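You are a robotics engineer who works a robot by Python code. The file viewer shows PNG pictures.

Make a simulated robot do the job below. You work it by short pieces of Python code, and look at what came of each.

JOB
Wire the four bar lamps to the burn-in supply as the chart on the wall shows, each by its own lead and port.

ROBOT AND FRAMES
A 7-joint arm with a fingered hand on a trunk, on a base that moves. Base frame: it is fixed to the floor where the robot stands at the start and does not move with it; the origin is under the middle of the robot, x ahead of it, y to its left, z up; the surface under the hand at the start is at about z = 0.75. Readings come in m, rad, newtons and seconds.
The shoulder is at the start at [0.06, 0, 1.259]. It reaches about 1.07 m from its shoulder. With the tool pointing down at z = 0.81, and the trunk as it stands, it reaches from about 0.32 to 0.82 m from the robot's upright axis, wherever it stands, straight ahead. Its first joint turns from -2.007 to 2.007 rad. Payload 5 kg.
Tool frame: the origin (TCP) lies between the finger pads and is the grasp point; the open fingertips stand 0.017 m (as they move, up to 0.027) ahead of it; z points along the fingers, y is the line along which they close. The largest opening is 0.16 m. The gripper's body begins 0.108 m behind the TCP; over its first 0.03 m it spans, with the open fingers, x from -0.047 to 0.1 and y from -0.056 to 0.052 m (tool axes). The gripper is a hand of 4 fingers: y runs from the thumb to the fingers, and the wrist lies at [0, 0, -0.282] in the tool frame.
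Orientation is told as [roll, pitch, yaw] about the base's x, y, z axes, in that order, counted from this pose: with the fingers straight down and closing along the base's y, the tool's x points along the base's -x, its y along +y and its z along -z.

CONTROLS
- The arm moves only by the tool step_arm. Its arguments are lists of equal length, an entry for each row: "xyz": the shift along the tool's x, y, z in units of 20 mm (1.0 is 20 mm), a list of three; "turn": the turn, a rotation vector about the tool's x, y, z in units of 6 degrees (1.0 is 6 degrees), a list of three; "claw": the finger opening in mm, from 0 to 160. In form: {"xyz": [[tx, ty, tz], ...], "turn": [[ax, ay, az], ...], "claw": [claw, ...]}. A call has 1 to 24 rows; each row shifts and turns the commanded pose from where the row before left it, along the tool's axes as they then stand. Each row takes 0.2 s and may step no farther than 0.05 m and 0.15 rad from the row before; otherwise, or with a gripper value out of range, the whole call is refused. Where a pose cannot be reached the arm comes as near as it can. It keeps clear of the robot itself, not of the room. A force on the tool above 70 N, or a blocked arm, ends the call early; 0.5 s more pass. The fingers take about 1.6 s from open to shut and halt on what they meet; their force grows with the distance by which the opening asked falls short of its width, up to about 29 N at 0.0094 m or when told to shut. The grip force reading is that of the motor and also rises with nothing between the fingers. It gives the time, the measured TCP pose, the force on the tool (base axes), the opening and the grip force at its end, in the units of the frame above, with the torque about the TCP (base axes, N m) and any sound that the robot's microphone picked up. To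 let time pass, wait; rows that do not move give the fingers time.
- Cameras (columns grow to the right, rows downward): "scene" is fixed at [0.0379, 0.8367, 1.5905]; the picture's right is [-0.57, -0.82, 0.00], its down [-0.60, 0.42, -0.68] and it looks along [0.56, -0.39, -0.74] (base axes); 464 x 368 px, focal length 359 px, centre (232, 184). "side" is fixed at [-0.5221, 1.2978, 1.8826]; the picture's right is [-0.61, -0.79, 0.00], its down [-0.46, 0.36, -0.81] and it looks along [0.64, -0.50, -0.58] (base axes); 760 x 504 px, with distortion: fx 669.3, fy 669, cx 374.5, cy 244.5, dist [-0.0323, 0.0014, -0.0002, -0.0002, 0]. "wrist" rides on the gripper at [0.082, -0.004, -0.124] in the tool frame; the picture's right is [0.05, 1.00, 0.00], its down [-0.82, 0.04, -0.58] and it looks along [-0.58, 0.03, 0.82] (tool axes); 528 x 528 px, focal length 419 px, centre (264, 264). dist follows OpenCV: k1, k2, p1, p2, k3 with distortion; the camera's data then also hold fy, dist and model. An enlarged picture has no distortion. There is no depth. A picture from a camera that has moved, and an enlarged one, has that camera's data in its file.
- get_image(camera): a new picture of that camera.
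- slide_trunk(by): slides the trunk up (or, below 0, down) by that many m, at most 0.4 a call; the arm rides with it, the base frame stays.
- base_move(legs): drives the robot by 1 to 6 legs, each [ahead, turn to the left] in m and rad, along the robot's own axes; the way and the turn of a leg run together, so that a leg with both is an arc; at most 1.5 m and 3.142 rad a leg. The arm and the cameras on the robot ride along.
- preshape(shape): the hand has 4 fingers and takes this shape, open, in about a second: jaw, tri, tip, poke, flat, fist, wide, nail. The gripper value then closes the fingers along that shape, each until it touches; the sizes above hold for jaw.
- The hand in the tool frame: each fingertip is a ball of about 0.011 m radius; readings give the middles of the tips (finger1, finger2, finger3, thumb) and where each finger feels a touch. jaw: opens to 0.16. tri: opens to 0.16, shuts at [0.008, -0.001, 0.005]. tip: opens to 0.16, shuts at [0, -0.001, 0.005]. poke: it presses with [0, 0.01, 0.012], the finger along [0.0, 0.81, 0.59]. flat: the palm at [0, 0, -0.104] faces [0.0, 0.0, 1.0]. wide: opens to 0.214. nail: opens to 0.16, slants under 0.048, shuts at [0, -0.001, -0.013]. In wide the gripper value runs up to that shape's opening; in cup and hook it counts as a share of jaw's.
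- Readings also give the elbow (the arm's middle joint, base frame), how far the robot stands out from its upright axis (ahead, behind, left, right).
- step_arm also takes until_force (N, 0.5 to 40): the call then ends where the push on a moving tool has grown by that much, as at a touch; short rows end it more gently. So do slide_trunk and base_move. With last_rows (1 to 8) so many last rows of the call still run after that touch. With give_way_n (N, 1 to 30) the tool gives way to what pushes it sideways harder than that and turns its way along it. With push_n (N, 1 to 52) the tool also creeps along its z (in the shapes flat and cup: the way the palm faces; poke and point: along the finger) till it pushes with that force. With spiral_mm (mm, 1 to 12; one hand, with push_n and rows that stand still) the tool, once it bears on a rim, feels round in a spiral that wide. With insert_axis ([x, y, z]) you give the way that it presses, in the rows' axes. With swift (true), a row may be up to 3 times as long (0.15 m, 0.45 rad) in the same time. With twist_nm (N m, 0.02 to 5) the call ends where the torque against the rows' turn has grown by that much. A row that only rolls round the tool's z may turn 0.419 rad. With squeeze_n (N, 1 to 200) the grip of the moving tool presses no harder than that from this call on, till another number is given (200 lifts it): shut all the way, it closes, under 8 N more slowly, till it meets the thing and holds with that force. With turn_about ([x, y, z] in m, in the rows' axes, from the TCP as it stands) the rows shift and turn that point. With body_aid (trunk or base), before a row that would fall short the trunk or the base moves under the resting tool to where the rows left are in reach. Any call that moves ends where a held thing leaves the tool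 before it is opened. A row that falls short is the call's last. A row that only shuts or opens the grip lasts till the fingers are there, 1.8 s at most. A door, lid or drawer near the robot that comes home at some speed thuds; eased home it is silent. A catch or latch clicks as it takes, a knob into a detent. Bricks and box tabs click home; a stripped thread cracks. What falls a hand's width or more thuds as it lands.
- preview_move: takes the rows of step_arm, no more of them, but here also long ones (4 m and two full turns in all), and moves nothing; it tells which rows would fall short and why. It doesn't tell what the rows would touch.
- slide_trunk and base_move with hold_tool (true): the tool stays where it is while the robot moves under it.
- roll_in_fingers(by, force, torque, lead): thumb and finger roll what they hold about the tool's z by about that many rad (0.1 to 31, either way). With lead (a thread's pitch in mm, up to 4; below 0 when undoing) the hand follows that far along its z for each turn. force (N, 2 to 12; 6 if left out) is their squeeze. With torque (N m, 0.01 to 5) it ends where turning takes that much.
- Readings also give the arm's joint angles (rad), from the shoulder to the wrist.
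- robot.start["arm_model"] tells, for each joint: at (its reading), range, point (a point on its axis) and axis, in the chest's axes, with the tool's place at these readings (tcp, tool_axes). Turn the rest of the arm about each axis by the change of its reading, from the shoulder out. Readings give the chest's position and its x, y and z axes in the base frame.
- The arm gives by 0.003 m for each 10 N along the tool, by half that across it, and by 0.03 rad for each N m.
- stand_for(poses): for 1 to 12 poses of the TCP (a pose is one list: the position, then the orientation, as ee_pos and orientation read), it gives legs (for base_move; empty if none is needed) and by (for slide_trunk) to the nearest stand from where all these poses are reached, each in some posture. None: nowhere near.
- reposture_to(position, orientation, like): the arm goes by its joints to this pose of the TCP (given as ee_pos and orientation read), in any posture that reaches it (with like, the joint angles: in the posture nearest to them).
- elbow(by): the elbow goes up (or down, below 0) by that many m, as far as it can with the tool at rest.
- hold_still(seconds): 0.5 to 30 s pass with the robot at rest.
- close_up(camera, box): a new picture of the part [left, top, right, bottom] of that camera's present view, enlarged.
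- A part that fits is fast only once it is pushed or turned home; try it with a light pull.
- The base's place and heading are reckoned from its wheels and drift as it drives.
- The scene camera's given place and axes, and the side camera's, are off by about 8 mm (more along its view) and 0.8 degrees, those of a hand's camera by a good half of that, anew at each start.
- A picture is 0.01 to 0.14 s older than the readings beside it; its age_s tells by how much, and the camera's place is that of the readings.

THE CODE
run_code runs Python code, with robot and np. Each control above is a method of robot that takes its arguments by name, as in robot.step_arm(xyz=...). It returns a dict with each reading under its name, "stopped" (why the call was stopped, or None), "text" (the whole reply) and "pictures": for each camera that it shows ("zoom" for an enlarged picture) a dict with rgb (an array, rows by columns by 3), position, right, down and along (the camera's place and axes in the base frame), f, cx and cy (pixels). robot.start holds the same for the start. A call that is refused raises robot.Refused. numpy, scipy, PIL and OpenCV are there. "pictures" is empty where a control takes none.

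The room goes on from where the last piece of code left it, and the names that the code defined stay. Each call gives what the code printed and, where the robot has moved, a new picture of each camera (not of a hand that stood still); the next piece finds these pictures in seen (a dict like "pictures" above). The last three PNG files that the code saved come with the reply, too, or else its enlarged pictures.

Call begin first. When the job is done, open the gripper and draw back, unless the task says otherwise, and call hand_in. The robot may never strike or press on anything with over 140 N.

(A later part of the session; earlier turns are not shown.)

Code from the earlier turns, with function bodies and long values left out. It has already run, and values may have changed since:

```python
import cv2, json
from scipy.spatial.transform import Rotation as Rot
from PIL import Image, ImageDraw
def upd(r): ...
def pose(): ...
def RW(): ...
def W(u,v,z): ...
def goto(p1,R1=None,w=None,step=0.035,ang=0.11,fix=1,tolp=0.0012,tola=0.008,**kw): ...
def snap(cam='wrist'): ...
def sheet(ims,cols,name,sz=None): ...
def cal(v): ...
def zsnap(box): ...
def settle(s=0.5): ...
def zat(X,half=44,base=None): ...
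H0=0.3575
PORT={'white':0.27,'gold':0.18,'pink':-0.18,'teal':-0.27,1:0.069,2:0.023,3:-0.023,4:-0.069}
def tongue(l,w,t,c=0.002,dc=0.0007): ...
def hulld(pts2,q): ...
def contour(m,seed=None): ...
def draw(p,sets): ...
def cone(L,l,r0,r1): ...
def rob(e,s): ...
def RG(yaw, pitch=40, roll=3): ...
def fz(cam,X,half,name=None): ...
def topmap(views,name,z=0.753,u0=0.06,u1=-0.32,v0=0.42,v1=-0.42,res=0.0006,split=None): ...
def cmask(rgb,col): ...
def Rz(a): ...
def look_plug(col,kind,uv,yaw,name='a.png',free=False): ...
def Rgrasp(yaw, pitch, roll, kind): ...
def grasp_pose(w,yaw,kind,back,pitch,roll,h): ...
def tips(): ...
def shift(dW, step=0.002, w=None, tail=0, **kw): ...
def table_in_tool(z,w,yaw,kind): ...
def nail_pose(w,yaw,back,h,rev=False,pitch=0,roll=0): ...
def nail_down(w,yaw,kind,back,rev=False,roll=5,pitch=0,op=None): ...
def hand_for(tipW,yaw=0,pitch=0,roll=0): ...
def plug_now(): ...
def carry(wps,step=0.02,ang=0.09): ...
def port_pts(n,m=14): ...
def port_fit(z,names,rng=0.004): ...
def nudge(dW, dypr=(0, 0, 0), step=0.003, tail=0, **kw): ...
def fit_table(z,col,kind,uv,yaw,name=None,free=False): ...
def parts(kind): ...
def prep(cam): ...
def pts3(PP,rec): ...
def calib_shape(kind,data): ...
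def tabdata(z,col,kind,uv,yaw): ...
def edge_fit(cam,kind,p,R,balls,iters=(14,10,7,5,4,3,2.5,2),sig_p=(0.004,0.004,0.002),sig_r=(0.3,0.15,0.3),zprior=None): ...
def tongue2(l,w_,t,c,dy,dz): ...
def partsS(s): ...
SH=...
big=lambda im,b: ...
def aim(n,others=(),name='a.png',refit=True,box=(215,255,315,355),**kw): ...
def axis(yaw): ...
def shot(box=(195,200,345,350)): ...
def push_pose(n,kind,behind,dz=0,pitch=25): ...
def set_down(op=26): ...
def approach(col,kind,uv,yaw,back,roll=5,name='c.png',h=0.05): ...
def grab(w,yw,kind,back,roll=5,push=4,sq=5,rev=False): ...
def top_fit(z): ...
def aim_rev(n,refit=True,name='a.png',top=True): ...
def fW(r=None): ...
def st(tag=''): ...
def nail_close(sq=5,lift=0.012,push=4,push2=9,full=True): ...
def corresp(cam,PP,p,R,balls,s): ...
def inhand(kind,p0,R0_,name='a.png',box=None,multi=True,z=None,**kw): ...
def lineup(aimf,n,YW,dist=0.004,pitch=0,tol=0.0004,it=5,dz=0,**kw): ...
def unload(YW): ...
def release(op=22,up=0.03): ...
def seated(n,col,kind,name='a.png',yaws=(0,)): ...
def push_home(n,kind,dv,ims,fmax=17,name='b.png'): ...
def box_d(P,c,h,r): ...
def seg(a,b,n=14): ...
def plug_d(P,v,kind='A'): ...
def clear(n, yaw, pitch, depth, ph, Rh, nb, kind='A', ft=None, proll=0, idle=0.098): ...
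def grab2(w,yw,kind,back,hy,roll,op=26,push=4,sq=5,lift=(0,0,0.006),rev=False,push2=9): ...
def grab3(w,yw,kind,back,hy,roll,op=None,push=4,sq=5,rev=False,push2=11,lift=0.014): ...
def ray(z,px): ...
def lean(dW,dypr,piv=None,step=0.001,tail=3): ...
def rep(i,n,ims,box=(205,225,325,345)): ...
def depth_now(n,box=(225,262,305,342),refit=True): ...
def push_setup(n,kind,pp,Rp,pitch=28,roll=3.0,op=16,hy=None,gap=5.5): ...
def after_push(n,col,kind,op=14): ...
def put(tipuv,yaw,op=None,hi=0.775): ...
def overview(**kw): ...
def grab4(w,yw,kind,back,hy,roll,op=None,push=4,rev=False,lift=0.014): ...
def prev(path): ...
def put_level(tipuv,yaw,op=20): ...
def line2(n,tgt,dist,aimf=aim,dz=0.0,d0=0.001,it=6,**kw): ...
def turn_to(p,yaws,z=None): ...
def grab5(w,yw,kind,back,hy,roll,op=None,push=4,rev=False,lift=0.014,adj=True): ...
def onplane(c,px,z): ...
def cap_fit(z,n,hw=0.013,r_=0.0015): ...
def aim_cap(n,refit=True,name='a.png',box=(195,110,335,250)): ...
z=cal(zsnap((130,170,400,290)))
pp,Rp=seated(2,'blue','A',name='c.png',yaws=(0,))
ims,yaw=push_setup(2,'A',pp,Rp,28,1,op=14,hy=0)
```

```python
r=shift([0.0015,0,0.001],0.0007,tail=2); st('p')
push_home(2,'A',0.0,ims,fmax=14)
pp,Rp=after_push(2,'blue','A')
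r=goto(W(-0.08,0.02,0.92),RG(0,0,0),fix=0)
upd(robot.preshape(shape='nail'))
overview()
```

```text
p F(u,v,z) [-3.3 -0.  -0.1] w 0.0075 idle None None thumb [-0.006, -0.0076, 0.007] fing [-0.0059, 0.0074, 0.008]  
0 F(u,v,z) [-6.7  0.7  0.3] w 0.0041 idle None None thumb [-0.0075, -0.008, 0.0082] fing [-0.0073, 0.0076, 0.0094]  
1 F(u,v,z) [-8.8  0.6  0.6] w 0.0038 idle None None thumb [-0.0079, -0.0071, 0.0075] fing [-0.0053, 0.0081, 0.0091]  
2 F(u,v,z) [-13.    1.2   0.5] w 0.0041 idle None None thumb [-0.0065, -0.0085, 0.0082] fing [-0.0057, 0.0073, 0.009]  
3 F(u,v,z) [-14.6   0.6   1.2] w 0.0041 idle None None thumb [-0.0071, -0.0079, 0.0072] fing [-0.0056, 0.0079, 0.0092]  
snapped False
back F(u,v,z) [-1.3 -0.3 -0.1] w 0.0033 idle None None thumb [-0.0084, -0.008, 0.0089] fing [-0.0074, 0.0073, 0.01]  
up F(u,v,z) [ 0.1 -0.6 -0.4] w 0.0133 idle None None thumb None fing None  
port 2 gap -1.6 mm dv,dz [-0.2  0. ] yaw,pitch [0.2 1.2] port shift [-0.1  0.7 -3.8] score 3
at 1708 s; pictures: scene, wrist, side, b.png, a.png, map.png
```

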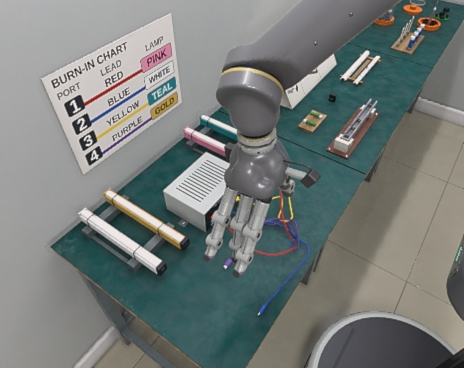

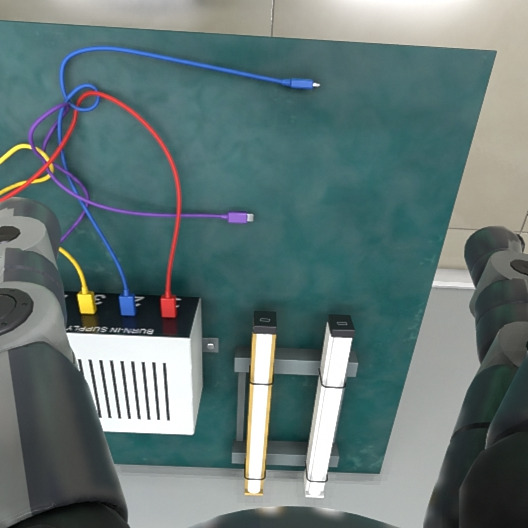

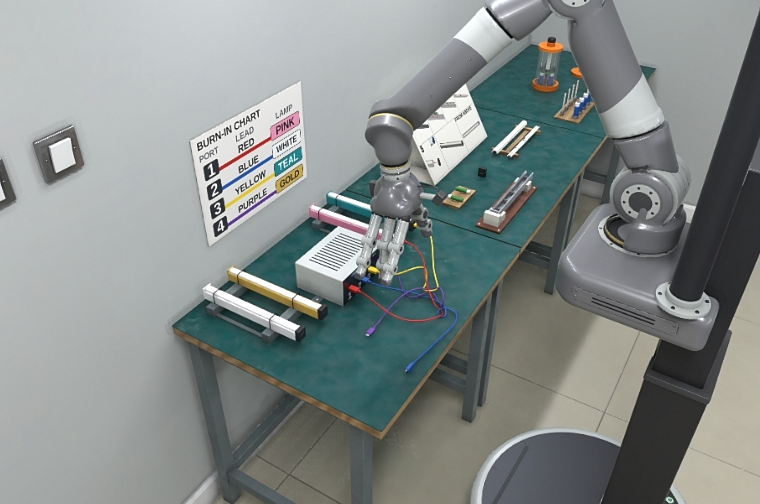

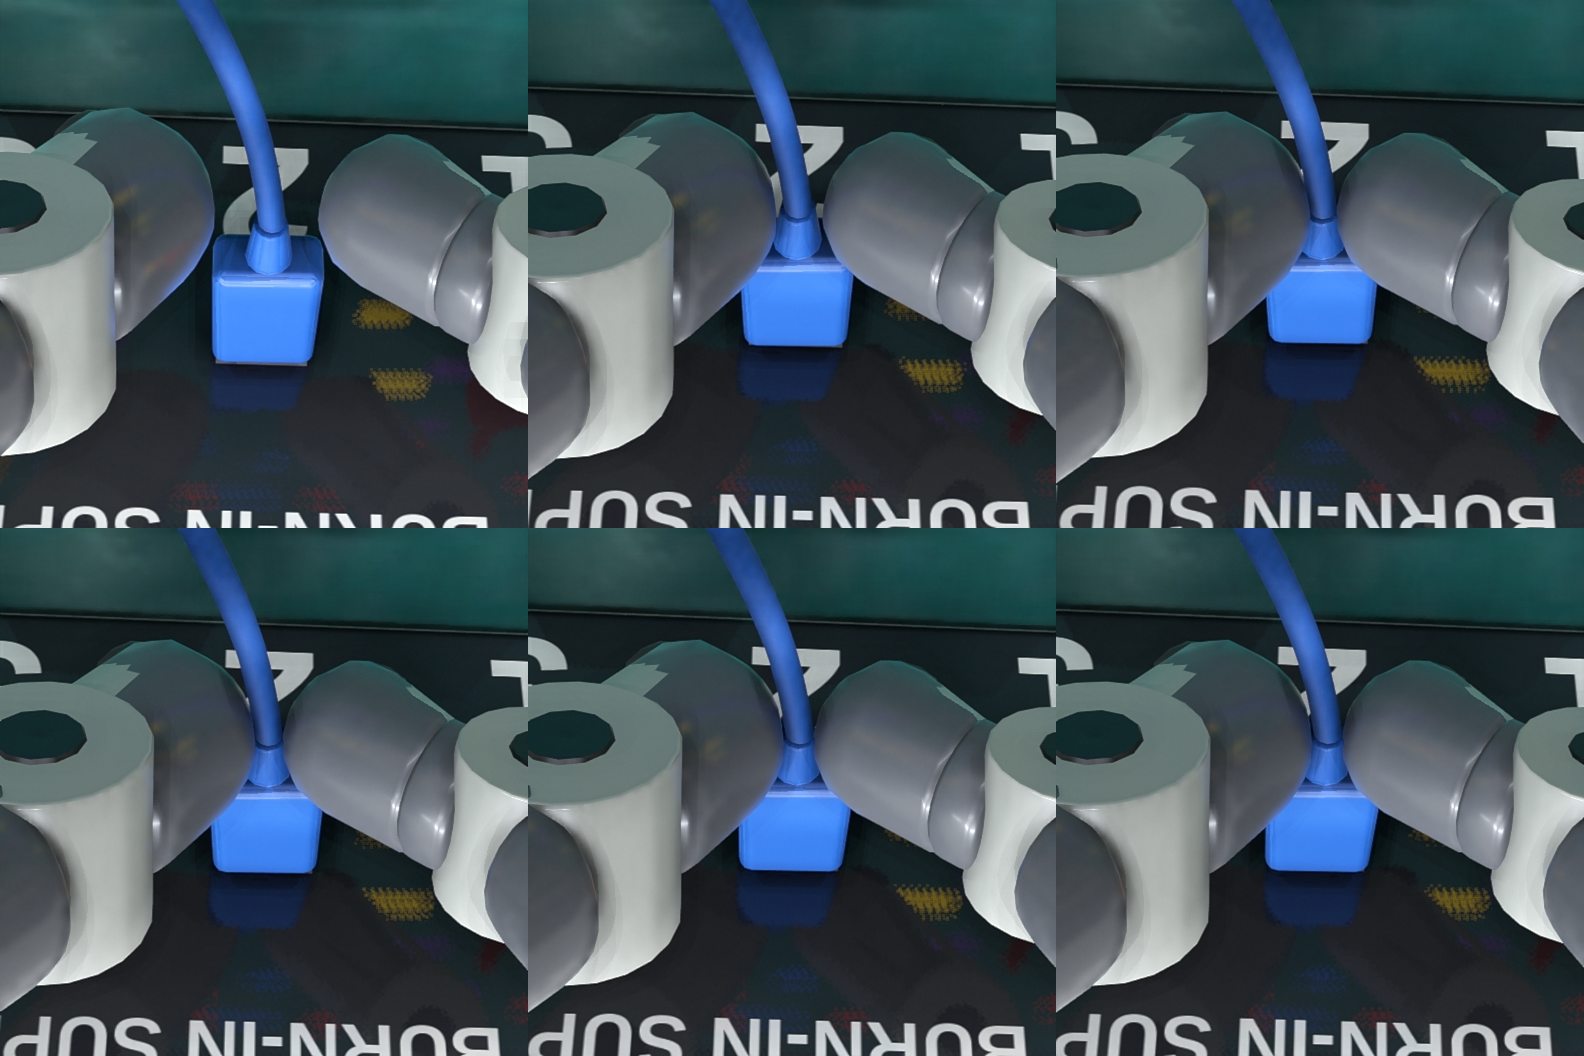

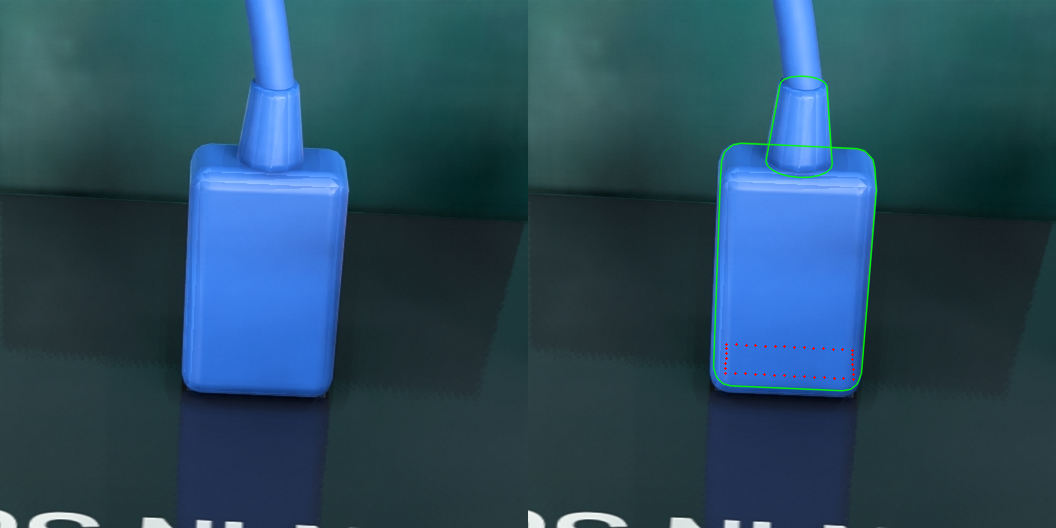

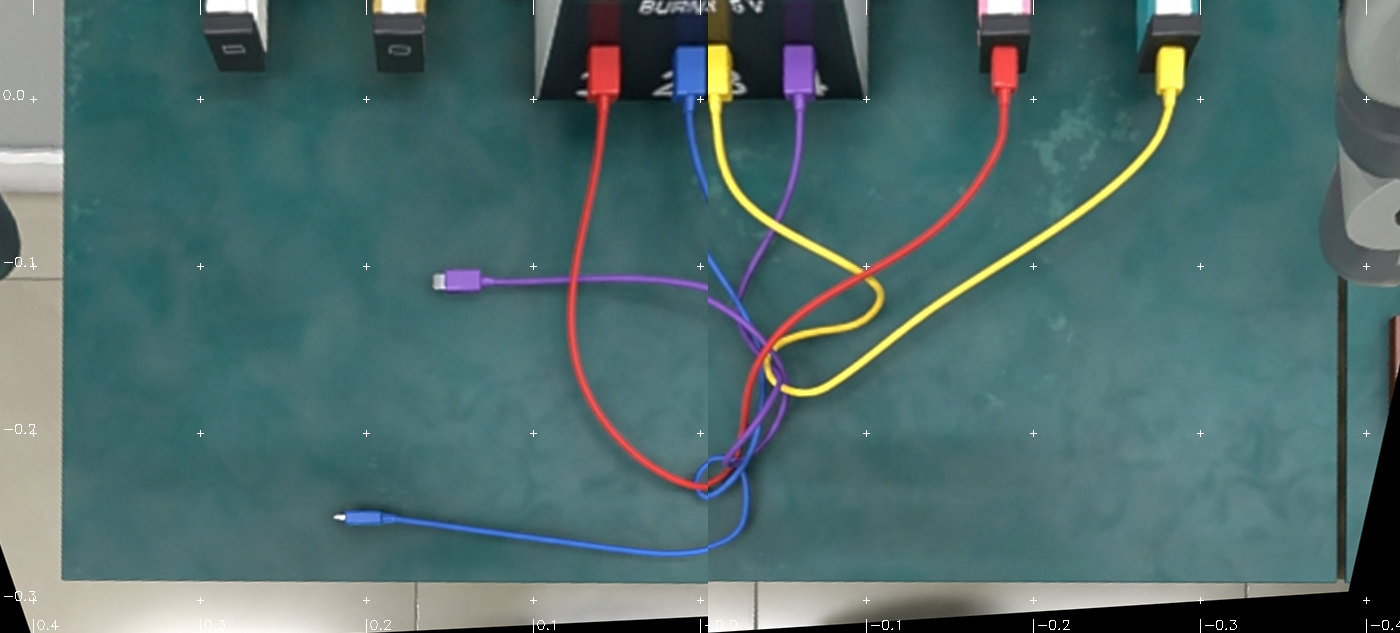

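```python
r=goto(W(-0.2,0.18,0.90),RG(0,0,0),w=34,fix=0)
r=turn_to(W(-0.245,0.2,0.85),(45,90))
r=goto(W(-0.25,0.203,0.785),RG(90,0,0),fix=0,step=0.015)
settle(); b=cal(snap()); z=zat(W(-0.251,0.205,0.7565),60,b)
PP=partsS(SH['C']); Rs=Rot.from_euler('ZYX',[H0+np.radians(90),0,np.pi/2]).as_matrix(); ps=W(-0.251,0.213,0.7565)
im=draw(z,[(PP[k]@Rs.T+ps,(0,255,0)) for k in 'BK']); sheet([z['rgb'],im],2,'a.png'); print(tips())
```

```text
[-0.087  0.841  0.464  2.122 -1.107  0.469 -1.932]
[[-0.3763  0.1741  0.8003]
 [-0.2777  0.2037  0.7973]
 [-0.3763  0.234   0.8001]
 [-0.2212  0.2043  0.7995]]
at 1716 s; pictures: scene, wrist, side, a.png
```

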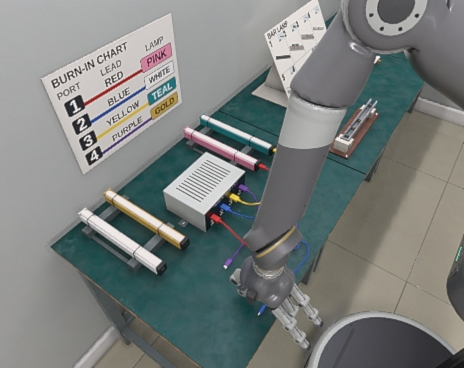

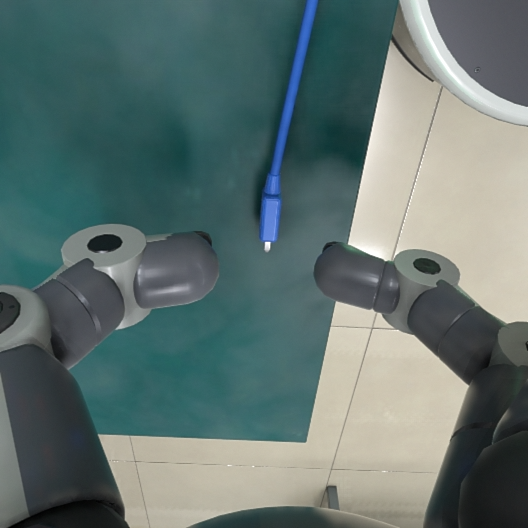

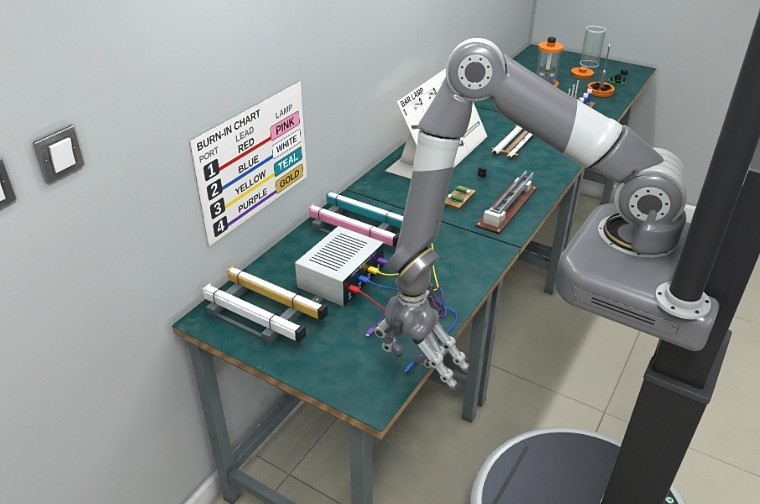

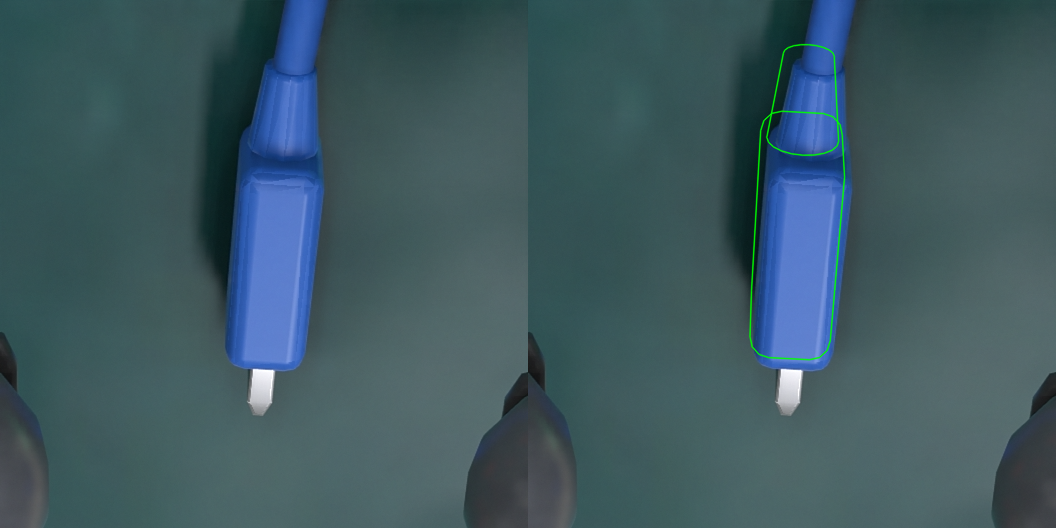

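```python
r=goto(W(-0.249,0.2035,0.766),fix=0,step=0.006); r=goto(W(-0.249,0.2035,0.7575),fix=2,step=0.003,tolp=0.0007); st('down %.4f'%pose()[0][2])
BT=(185,190,345,350); ims=[shot(BT)]
r=shift([-0.011,0,0],0.002,tail=1); st('pre'); ims.append(shot(BT))
for i in range(4):
    r=shift([-0.003,0,0],0.001,tail=1); st(i); ims.append(shot(BT))
    if np.linalg.norm(fW())>5: break
sheet(ims,3,'a.png')
```

```text
down 0.7565 F(u,v,z) [0.2 0.7 0.3] w 0.0335 idle None None thumb None fing None  
pre F(u,v,z) [ 0.4 -0.5 -0.4] w 0.0335 idle None None thumb None fing None  
0 F(u,v,z) [ 0.4  0.3 -0.1] w 0.0335 idle None None thumb None fing None  
1 F(u,v,z) [-0.9 -0.2  0.2] w 0.0335 idle None None thumb None fing None  
2 F(u,v,z) [-0.  -0.4 -0.8] w 0.0335 idle None None thumb None fing None  
3 F(u,v,z) [ 0.4 -0.4 -0.2] w 0.0335 idle None None thumb None fing None
at 1725 s; pictures: scene, wrist, side, a.png
```

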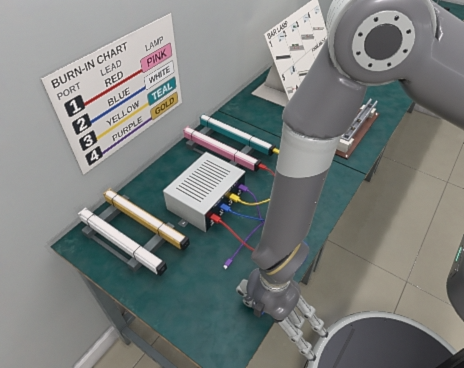

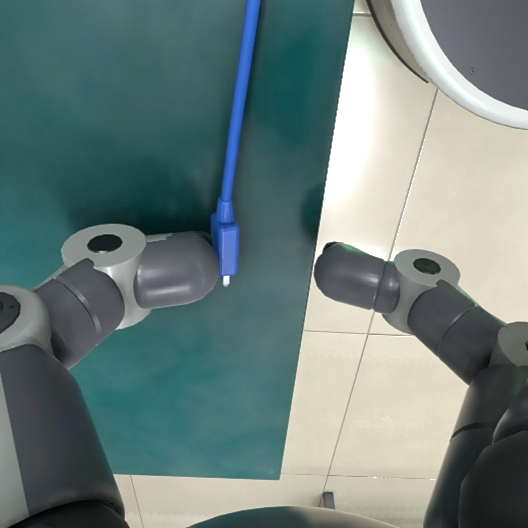

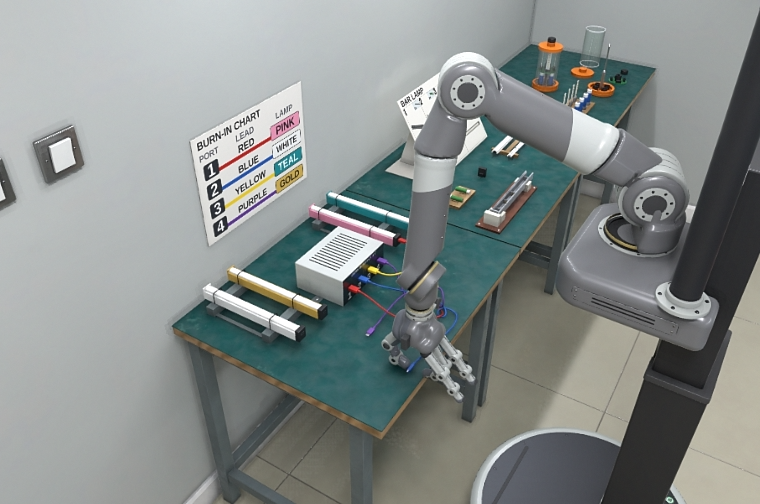

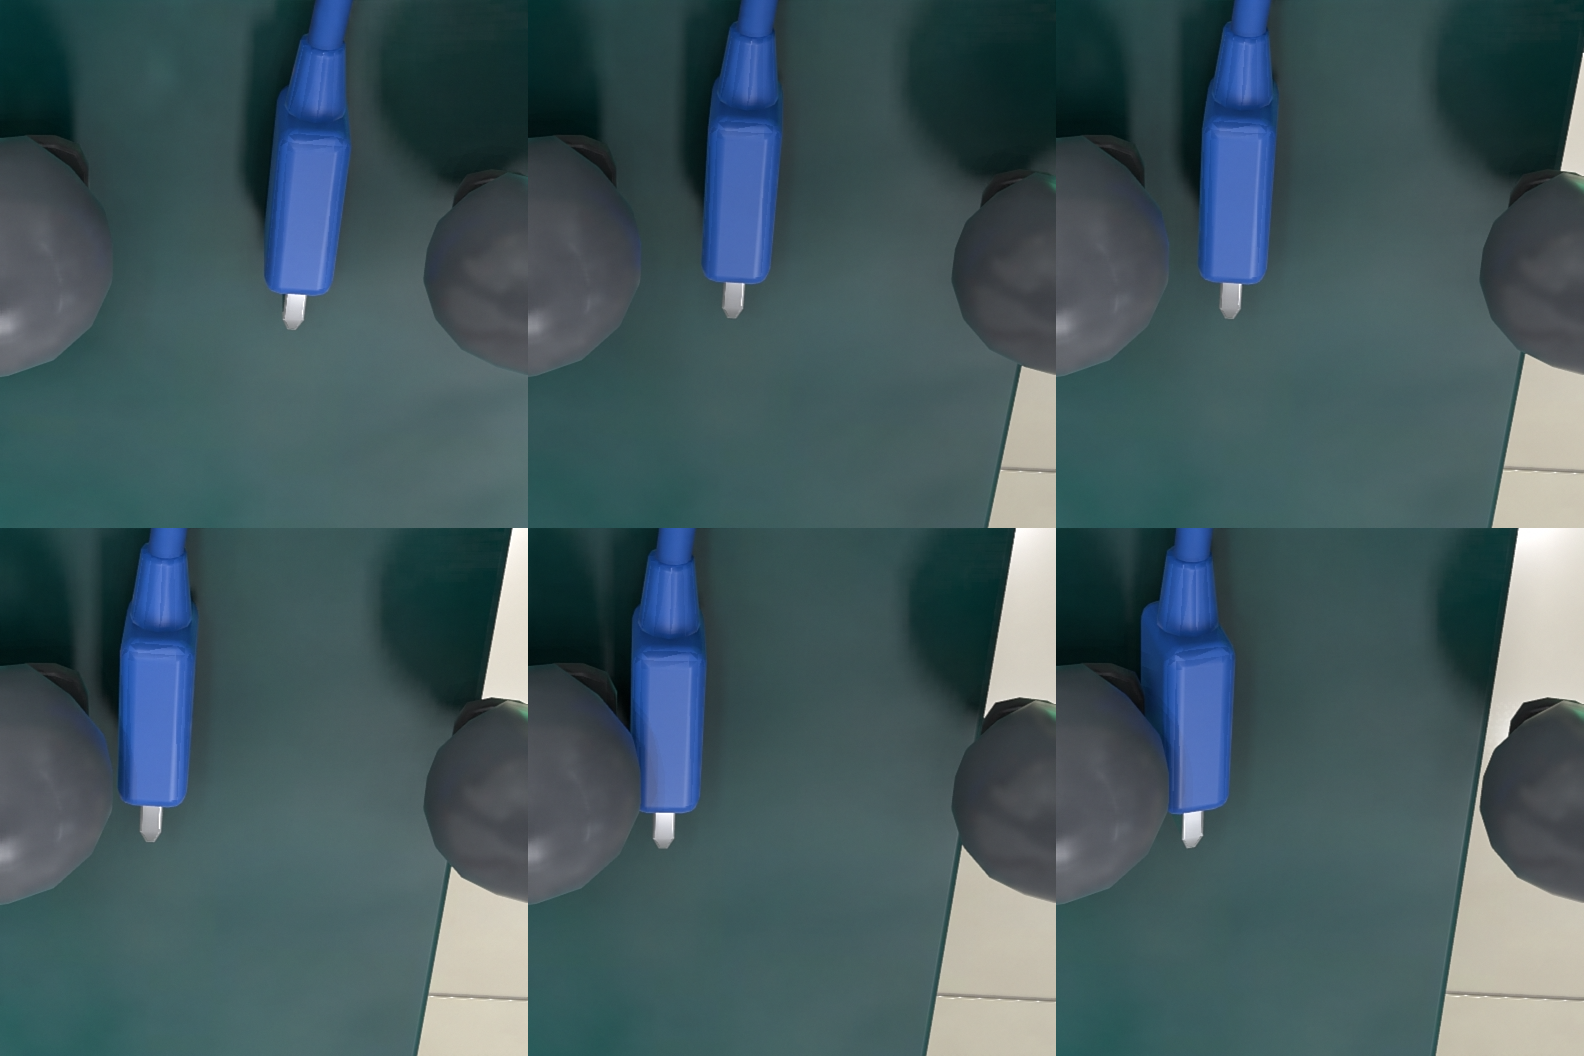

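```python
ims=[]
for i in range(3):
    r=shift([-0.0025,0,0.0003],0.001,tail=1); st(i); ims.append(shot(BT))
    if np.linalg.norm(fW())>5: break
sheet(ims,3,'a.png')
```

```text
0 F(u,v,z) [0.9 0.4 0. ] w 0.0335 idle None None thumb None fing None  
1 F(u,v,z) [ 0.2 -1.   0.2] w 0.0335 idle None None thumb None fing None  
2 F(u,v,z) [ 0.1 -0.3  0. ] w 0.0335 idle None None thumb None fing None
at 1728 s; pictures: scene, wrist, side, a.png
```

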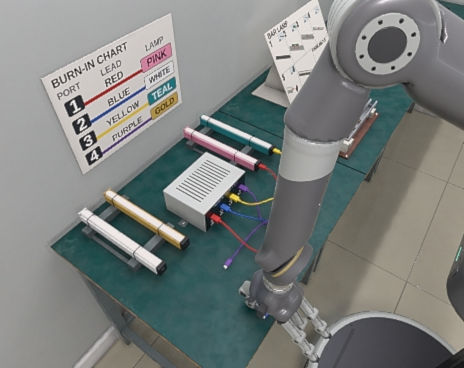

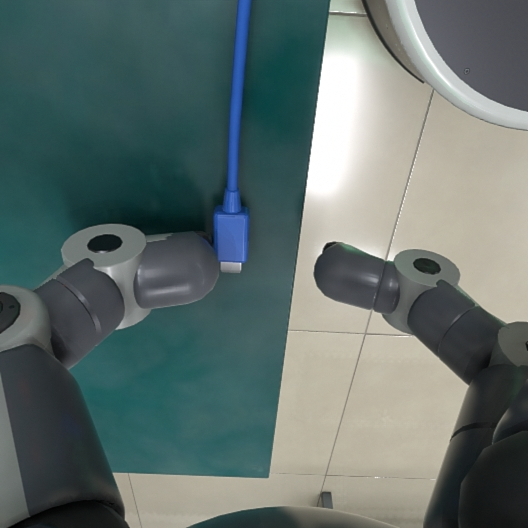

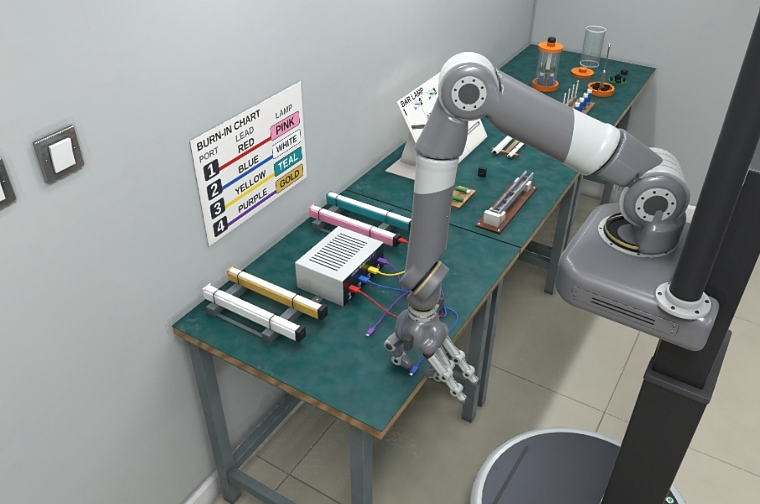

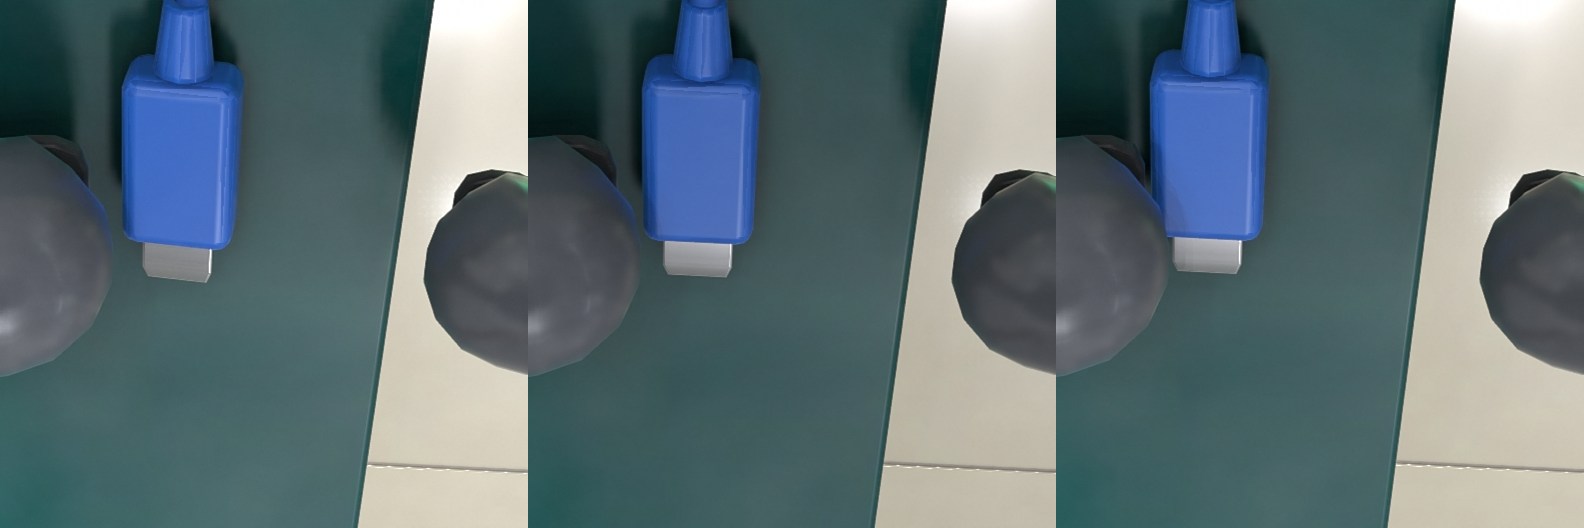

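```python
r=shift([0.003,0,0.01],0.003); r=shift([0,0,0.04],0.01)
w,yw=approach('purple','C',(-0.109,0.153),90,0.013,roll=5,h=0.06)
assert abs(yw-90)<12
grab5(w,yw,'C',0.012,yw,5)
```

```text
purple C front at [-0.1092  0.1556  0.754 ] yaw 90.1 tilt [-0.  0.] inliers 213 / 222
[[-0.2355  0.109   0.8342]
 [-0.1339  0.1387  0.8214]
 [-0.2317  0.1696  0.8311]
 [-0.0857  0.1383  0.8204]]
hover F(u,v,z) [ 0.3 -0.5  0.2] w 0.02 idle None None thumb None fing None  
t 1739.3 stop None p [0.4383, 0.5637, 0.7498] o [0.087, 0.002, 1.926] F [-0.5, -0.8, 1.3] T [0.01, -0.04, 0.0] w 0.0207 gf 0.0
    mean force : [-0.37, -0.46, 1.22]
    touch : [None, None, None, [0.0, -0.024, -0.0025]]
table in tool [-13.011   -2.1668  -3.6713]
in hand: front [-12.6  -1.8  -3.7] tip [-19.   -1.8  -3.8] y,p(down+),r(left up+) [ 0.1 -0.8 -5.5] cost 0.10
height of a lying plug in tool -4.4
pinch spot in tool [-0.5681 -1.7832 -3.5744]
closed 0.7495 F(u,v,z) [-0.  -0.3  3.5] w 0.0074 idle None None thumb [-0.0001, -0.0117, -0.0078] fing [-0.0002, 0.0051, -0.0076]  
12 N 0.7495 gf 5 F(u,v,z) [-0.3 -0.5  3.7] w 0.0073 idle None None thumb [0.0006, -0.0107, -0.0062] fing [0.0004, 0.0052, -0.0084]  
full 0.7495 gf 6 F(u,v,z) [-0.2 -0.4  3.9] w 0.0073 idle None None thumb [-0.0004, -0.0116, -0.0067] fing [0.0, 0.005, -0.0075]  
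lifted gf 29 F(u,v,z) [ 0.3 -0.1 -0.3] w 0.0019 idle None None thumb [-0.0013, -0.0086, -0.0002] fing [-0.0004, 0.0046, -0.0023]  
in hand: front [-12.6  -2.1  -1.5] tip [-19.   -2.1  -1.6] y,p(down+),r(left up+) [-0.1 -1.1 -4.2] cost 0.10
[[ 0.0299  0.0953  0.0038]
 [-0.0004  0.0115 -0.0106]
 [-0.0299  0.0961  0.0032]
 [ 0.0001 -0.017  -0.0128]]
at 1748 s; pictures: scene, wrist, side, c.png, a.png
```

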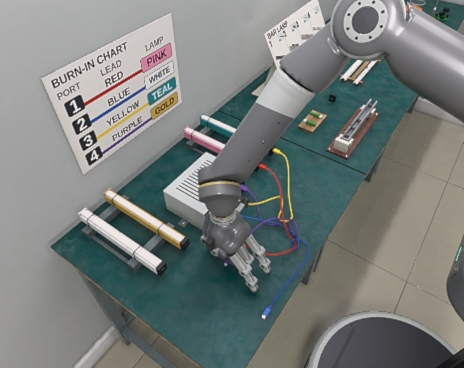

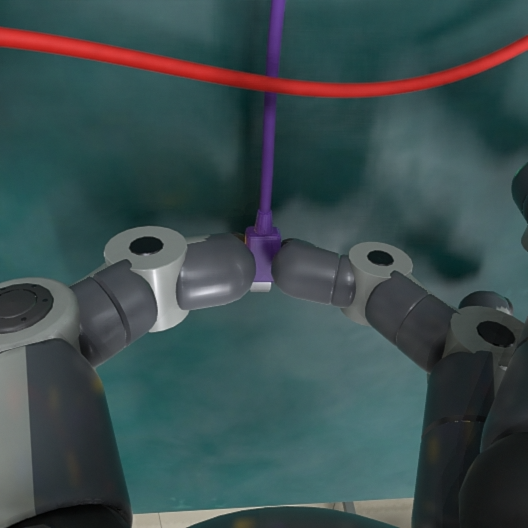

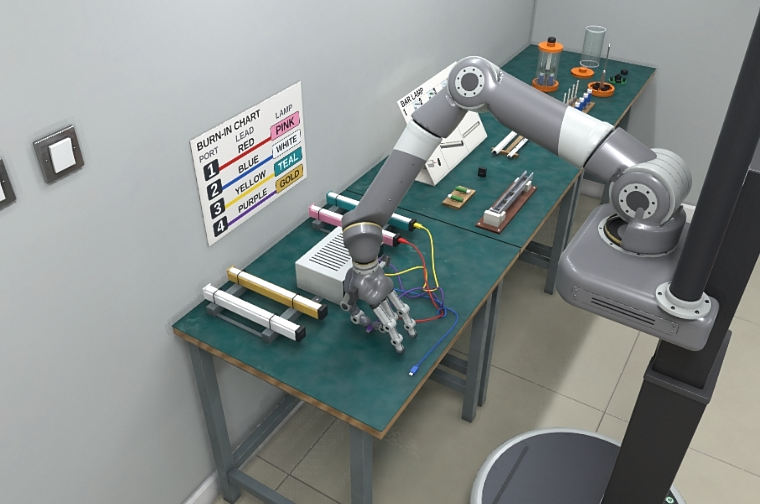

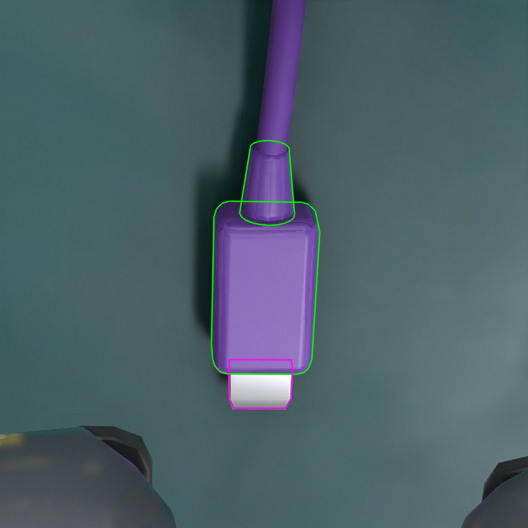

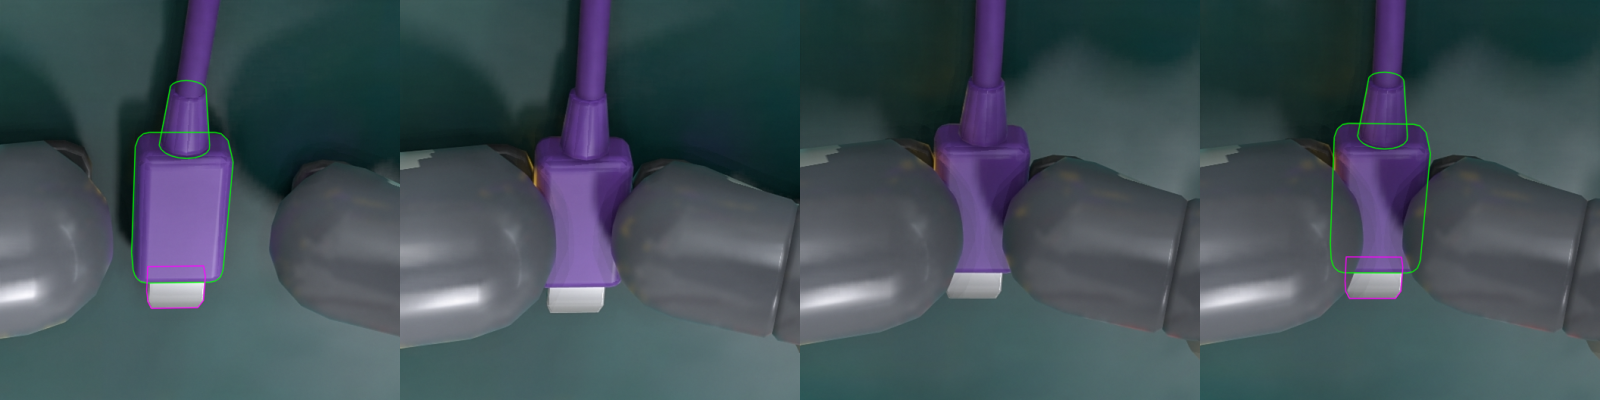

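```python
ok=carry([((-0.13,0.185,0.771),92),((-0.16,0.21,0.771),95)],step=0.008)
r=upd(robot.hold_still(seconds=0.6)); print(r['text'].split('\n')[4]); st('pull')
a=robot.close_up(camera='scene',box=[215,160,325,270])['pictures']['zoom']['rgb']
b=robot.close_up(camera='side',box=[345,225,475,355])['pictures']['zoom']['rgb']
sheet([a,b],2,'a.png',sz=700)
```

```text
(array([-0.131 ,  0.184 ,  0.7729]), array([92.0195, -0.0384,  0.164 ])) F [-0.7, 0.0, -0.5] w 0.0017 29.1 [ 0.04   1.169  0.496  1.672 -1.056  0.723 -2.423]
(array([-0.1588,  0.2116,  0.7696]), array([95.0011,  0.0186,  0.0492])) F [0.3, -0.6, 0.5] w 0.0017 29.4 [-0.021  1.155  0.487  1.726 -1.079  0.684 -2.354]
mean force: [0.13, -0.21, -0.03]
pull F(u,v,z) [ 0.  -0.2 -0. ] w 0.0017 idle None None thumb [0.0003, -0.0078, -0.0014] fing [0.001, 0.0054, -0.0022]
at 1752 s; pictures: scene, wrist, side, a.png
```

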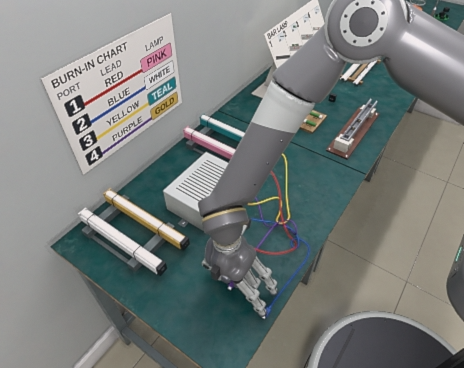

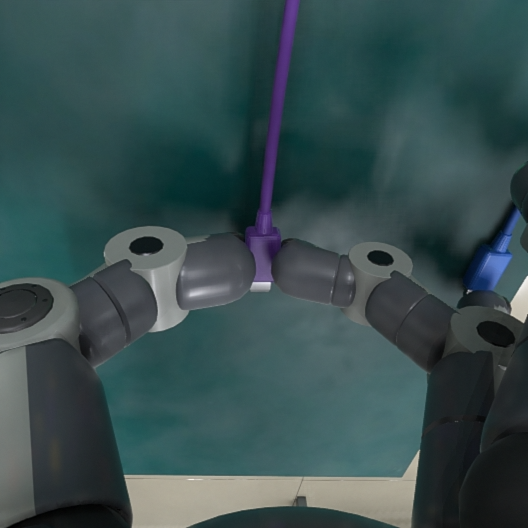

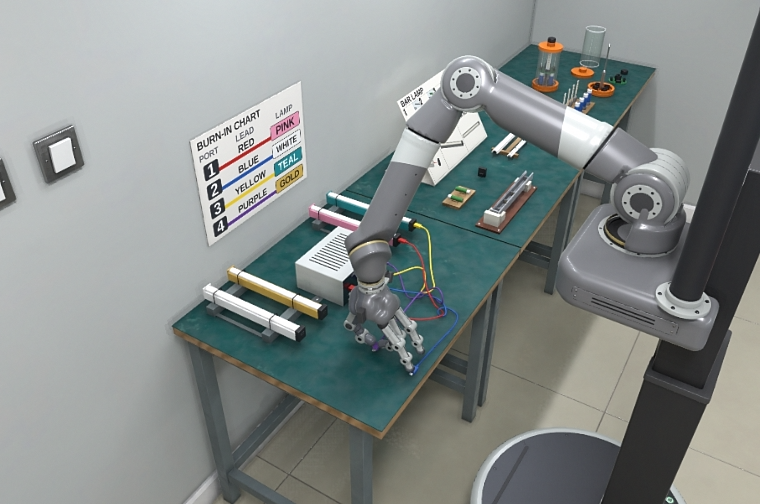

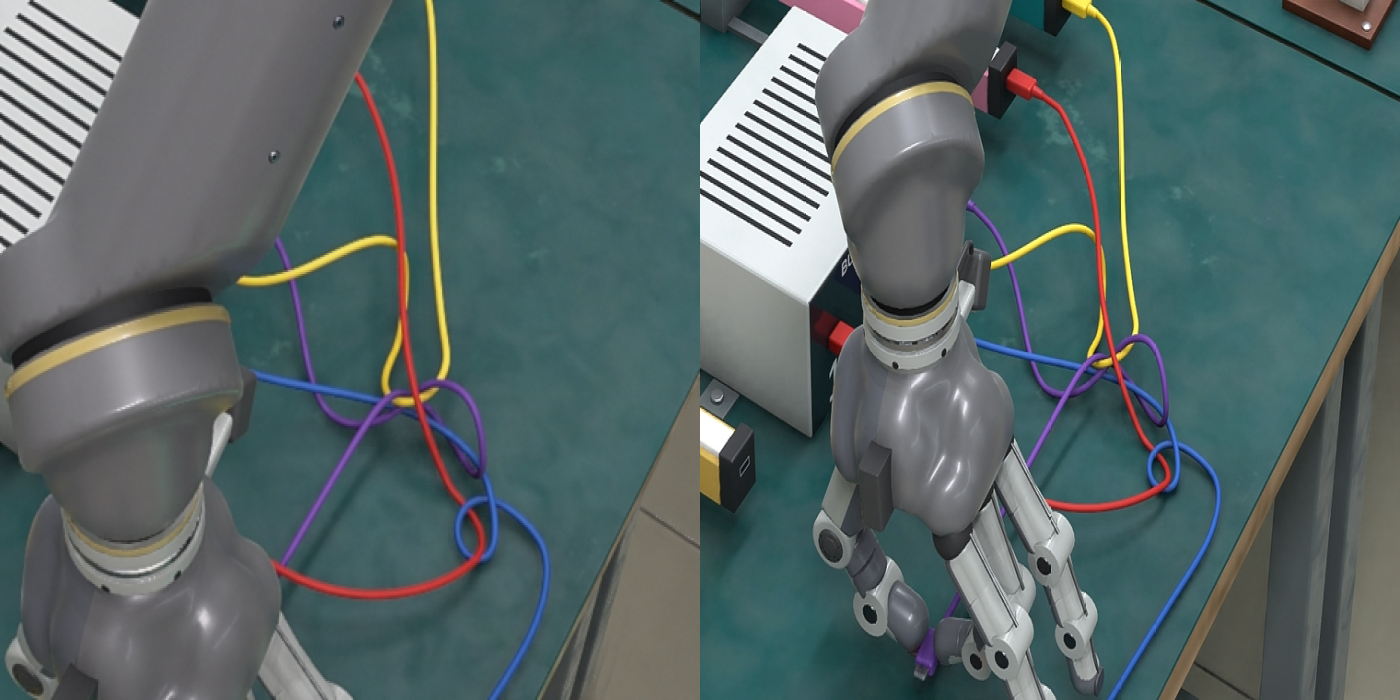

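```python
def pull():
    r=upd(robot.hold_still(seconds=0.7)); m=np.array(r['mean force']); print('  mean F(u,v,z)',np.round(RW().T@m,2),'w',r['grip_width']); return np.linalg.norm(m)
for t,y in (((-0.185,0.235,0.774),97),((-0.205,0.252,0.774),97),((-0.218,0.266,0.774),97)):
    carry([(t,y)],step=0.006)
    if pull()>0.9: break
a=robot.close_up(camera='scene',box=[215,160,325,270])['pictures']['zoom']['rgb']
b=robot.close_up(camera='side',box=[345,225,475,355])['pictures']['zoom']['rgb']
sheet([a,b],2,'a.png',sz=700)
```

```text
(array([-0.1844,  0.2349,  0.7737]), array([96.9523, -0.0391, -0.1225])) F [-0.4, -1.2, -0.3] w 0.0012 29.1 [-0.079  1.129  0.483  1.78  -1.096  0.649 -2.278]
  mean F(u,v,z) [ 0.1  -0.18 -0.07] w 0.001
(array([-0.206 ,  0.2531,  0.7734]), array([96.895 , -0.0391, -0.1225])) F [1.0, 0.3, 0.6] w 0.001 29.0 [-0.129  1.117  0.475  1.819 -1.105  0.62  -2.192]
  mean F(u,v,z) [ 0.06 -0.45  0.1 ] w 0.001
(array([-0.2175,  0.2656,  0.7755]), array([96.9523, -0.0391, -0.1225])) F [0.2, -1.7, -0.1] w 0.001 29.1 [-0.159  1.11   0.475  1.833 -1.107  0.611 -2.152]
  mean F(u,v,z) [ 0.29 -0.42  0.05] w 0.001
at 1758 s; pictures: scene, wrist, side, a.png
```

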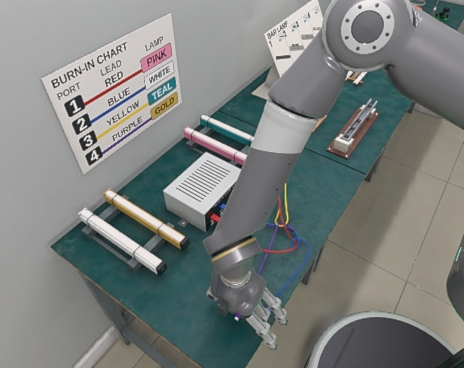

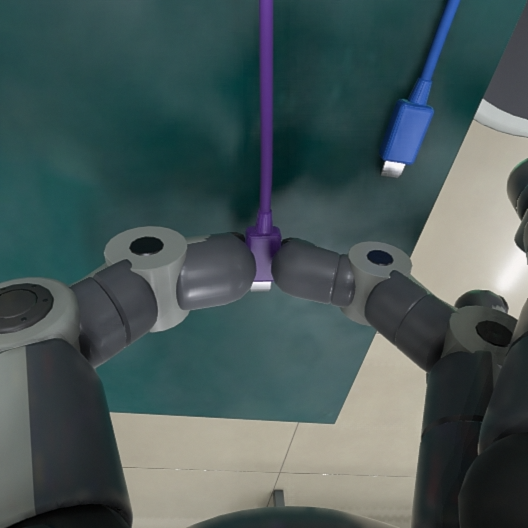

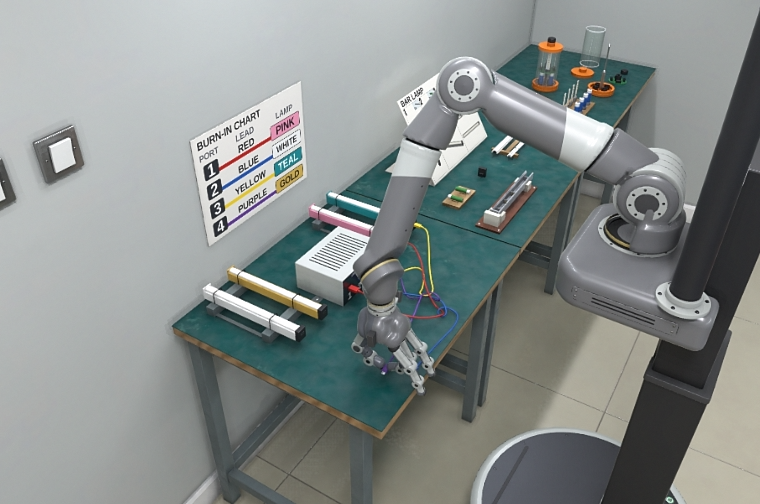

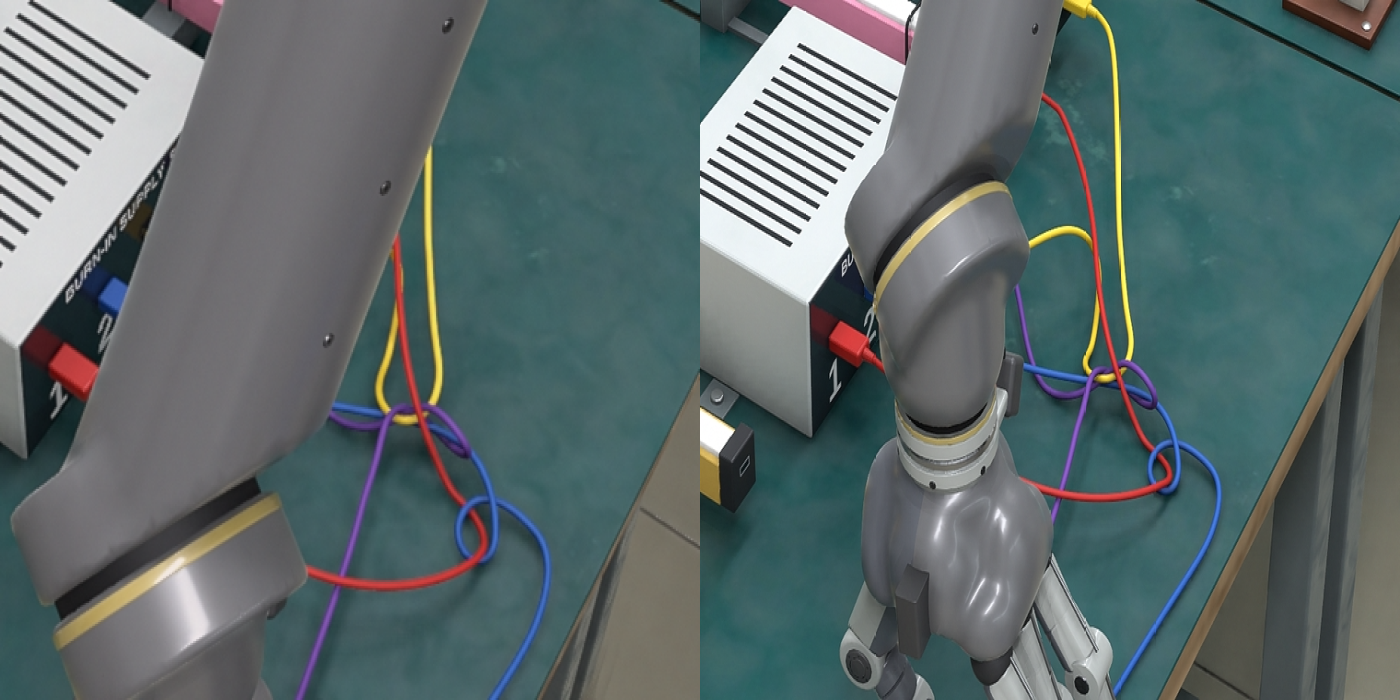

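```python
put_level((-0.22,0.26),95,op=21)
w,yw,_=look_plug('purple','C',(-0.2195,0.25),95,'c.png'); print(w,yw)
```

```text
set F(u,v,z) [-1.  -0.4  1.3] w 0.001 idle None None thumb [0.0, -0.0075, -0.0008] fing [0.0, 0.0048, -0.0014] stop 
(array([-0.219 ,  0.2595,  0.7544]), array([95.1719,  0.0187,  0.1065]))
purple C front at [-0.216   0.2329  0.754 ] yaw 93.6 tilt [ 0.0001 -0.0002] inliers 212 / 217
[-0.216   0.2329  0.754 ] 93.61359351704543
at 1767 s; pictures: scene, wrist, side, c.png
```

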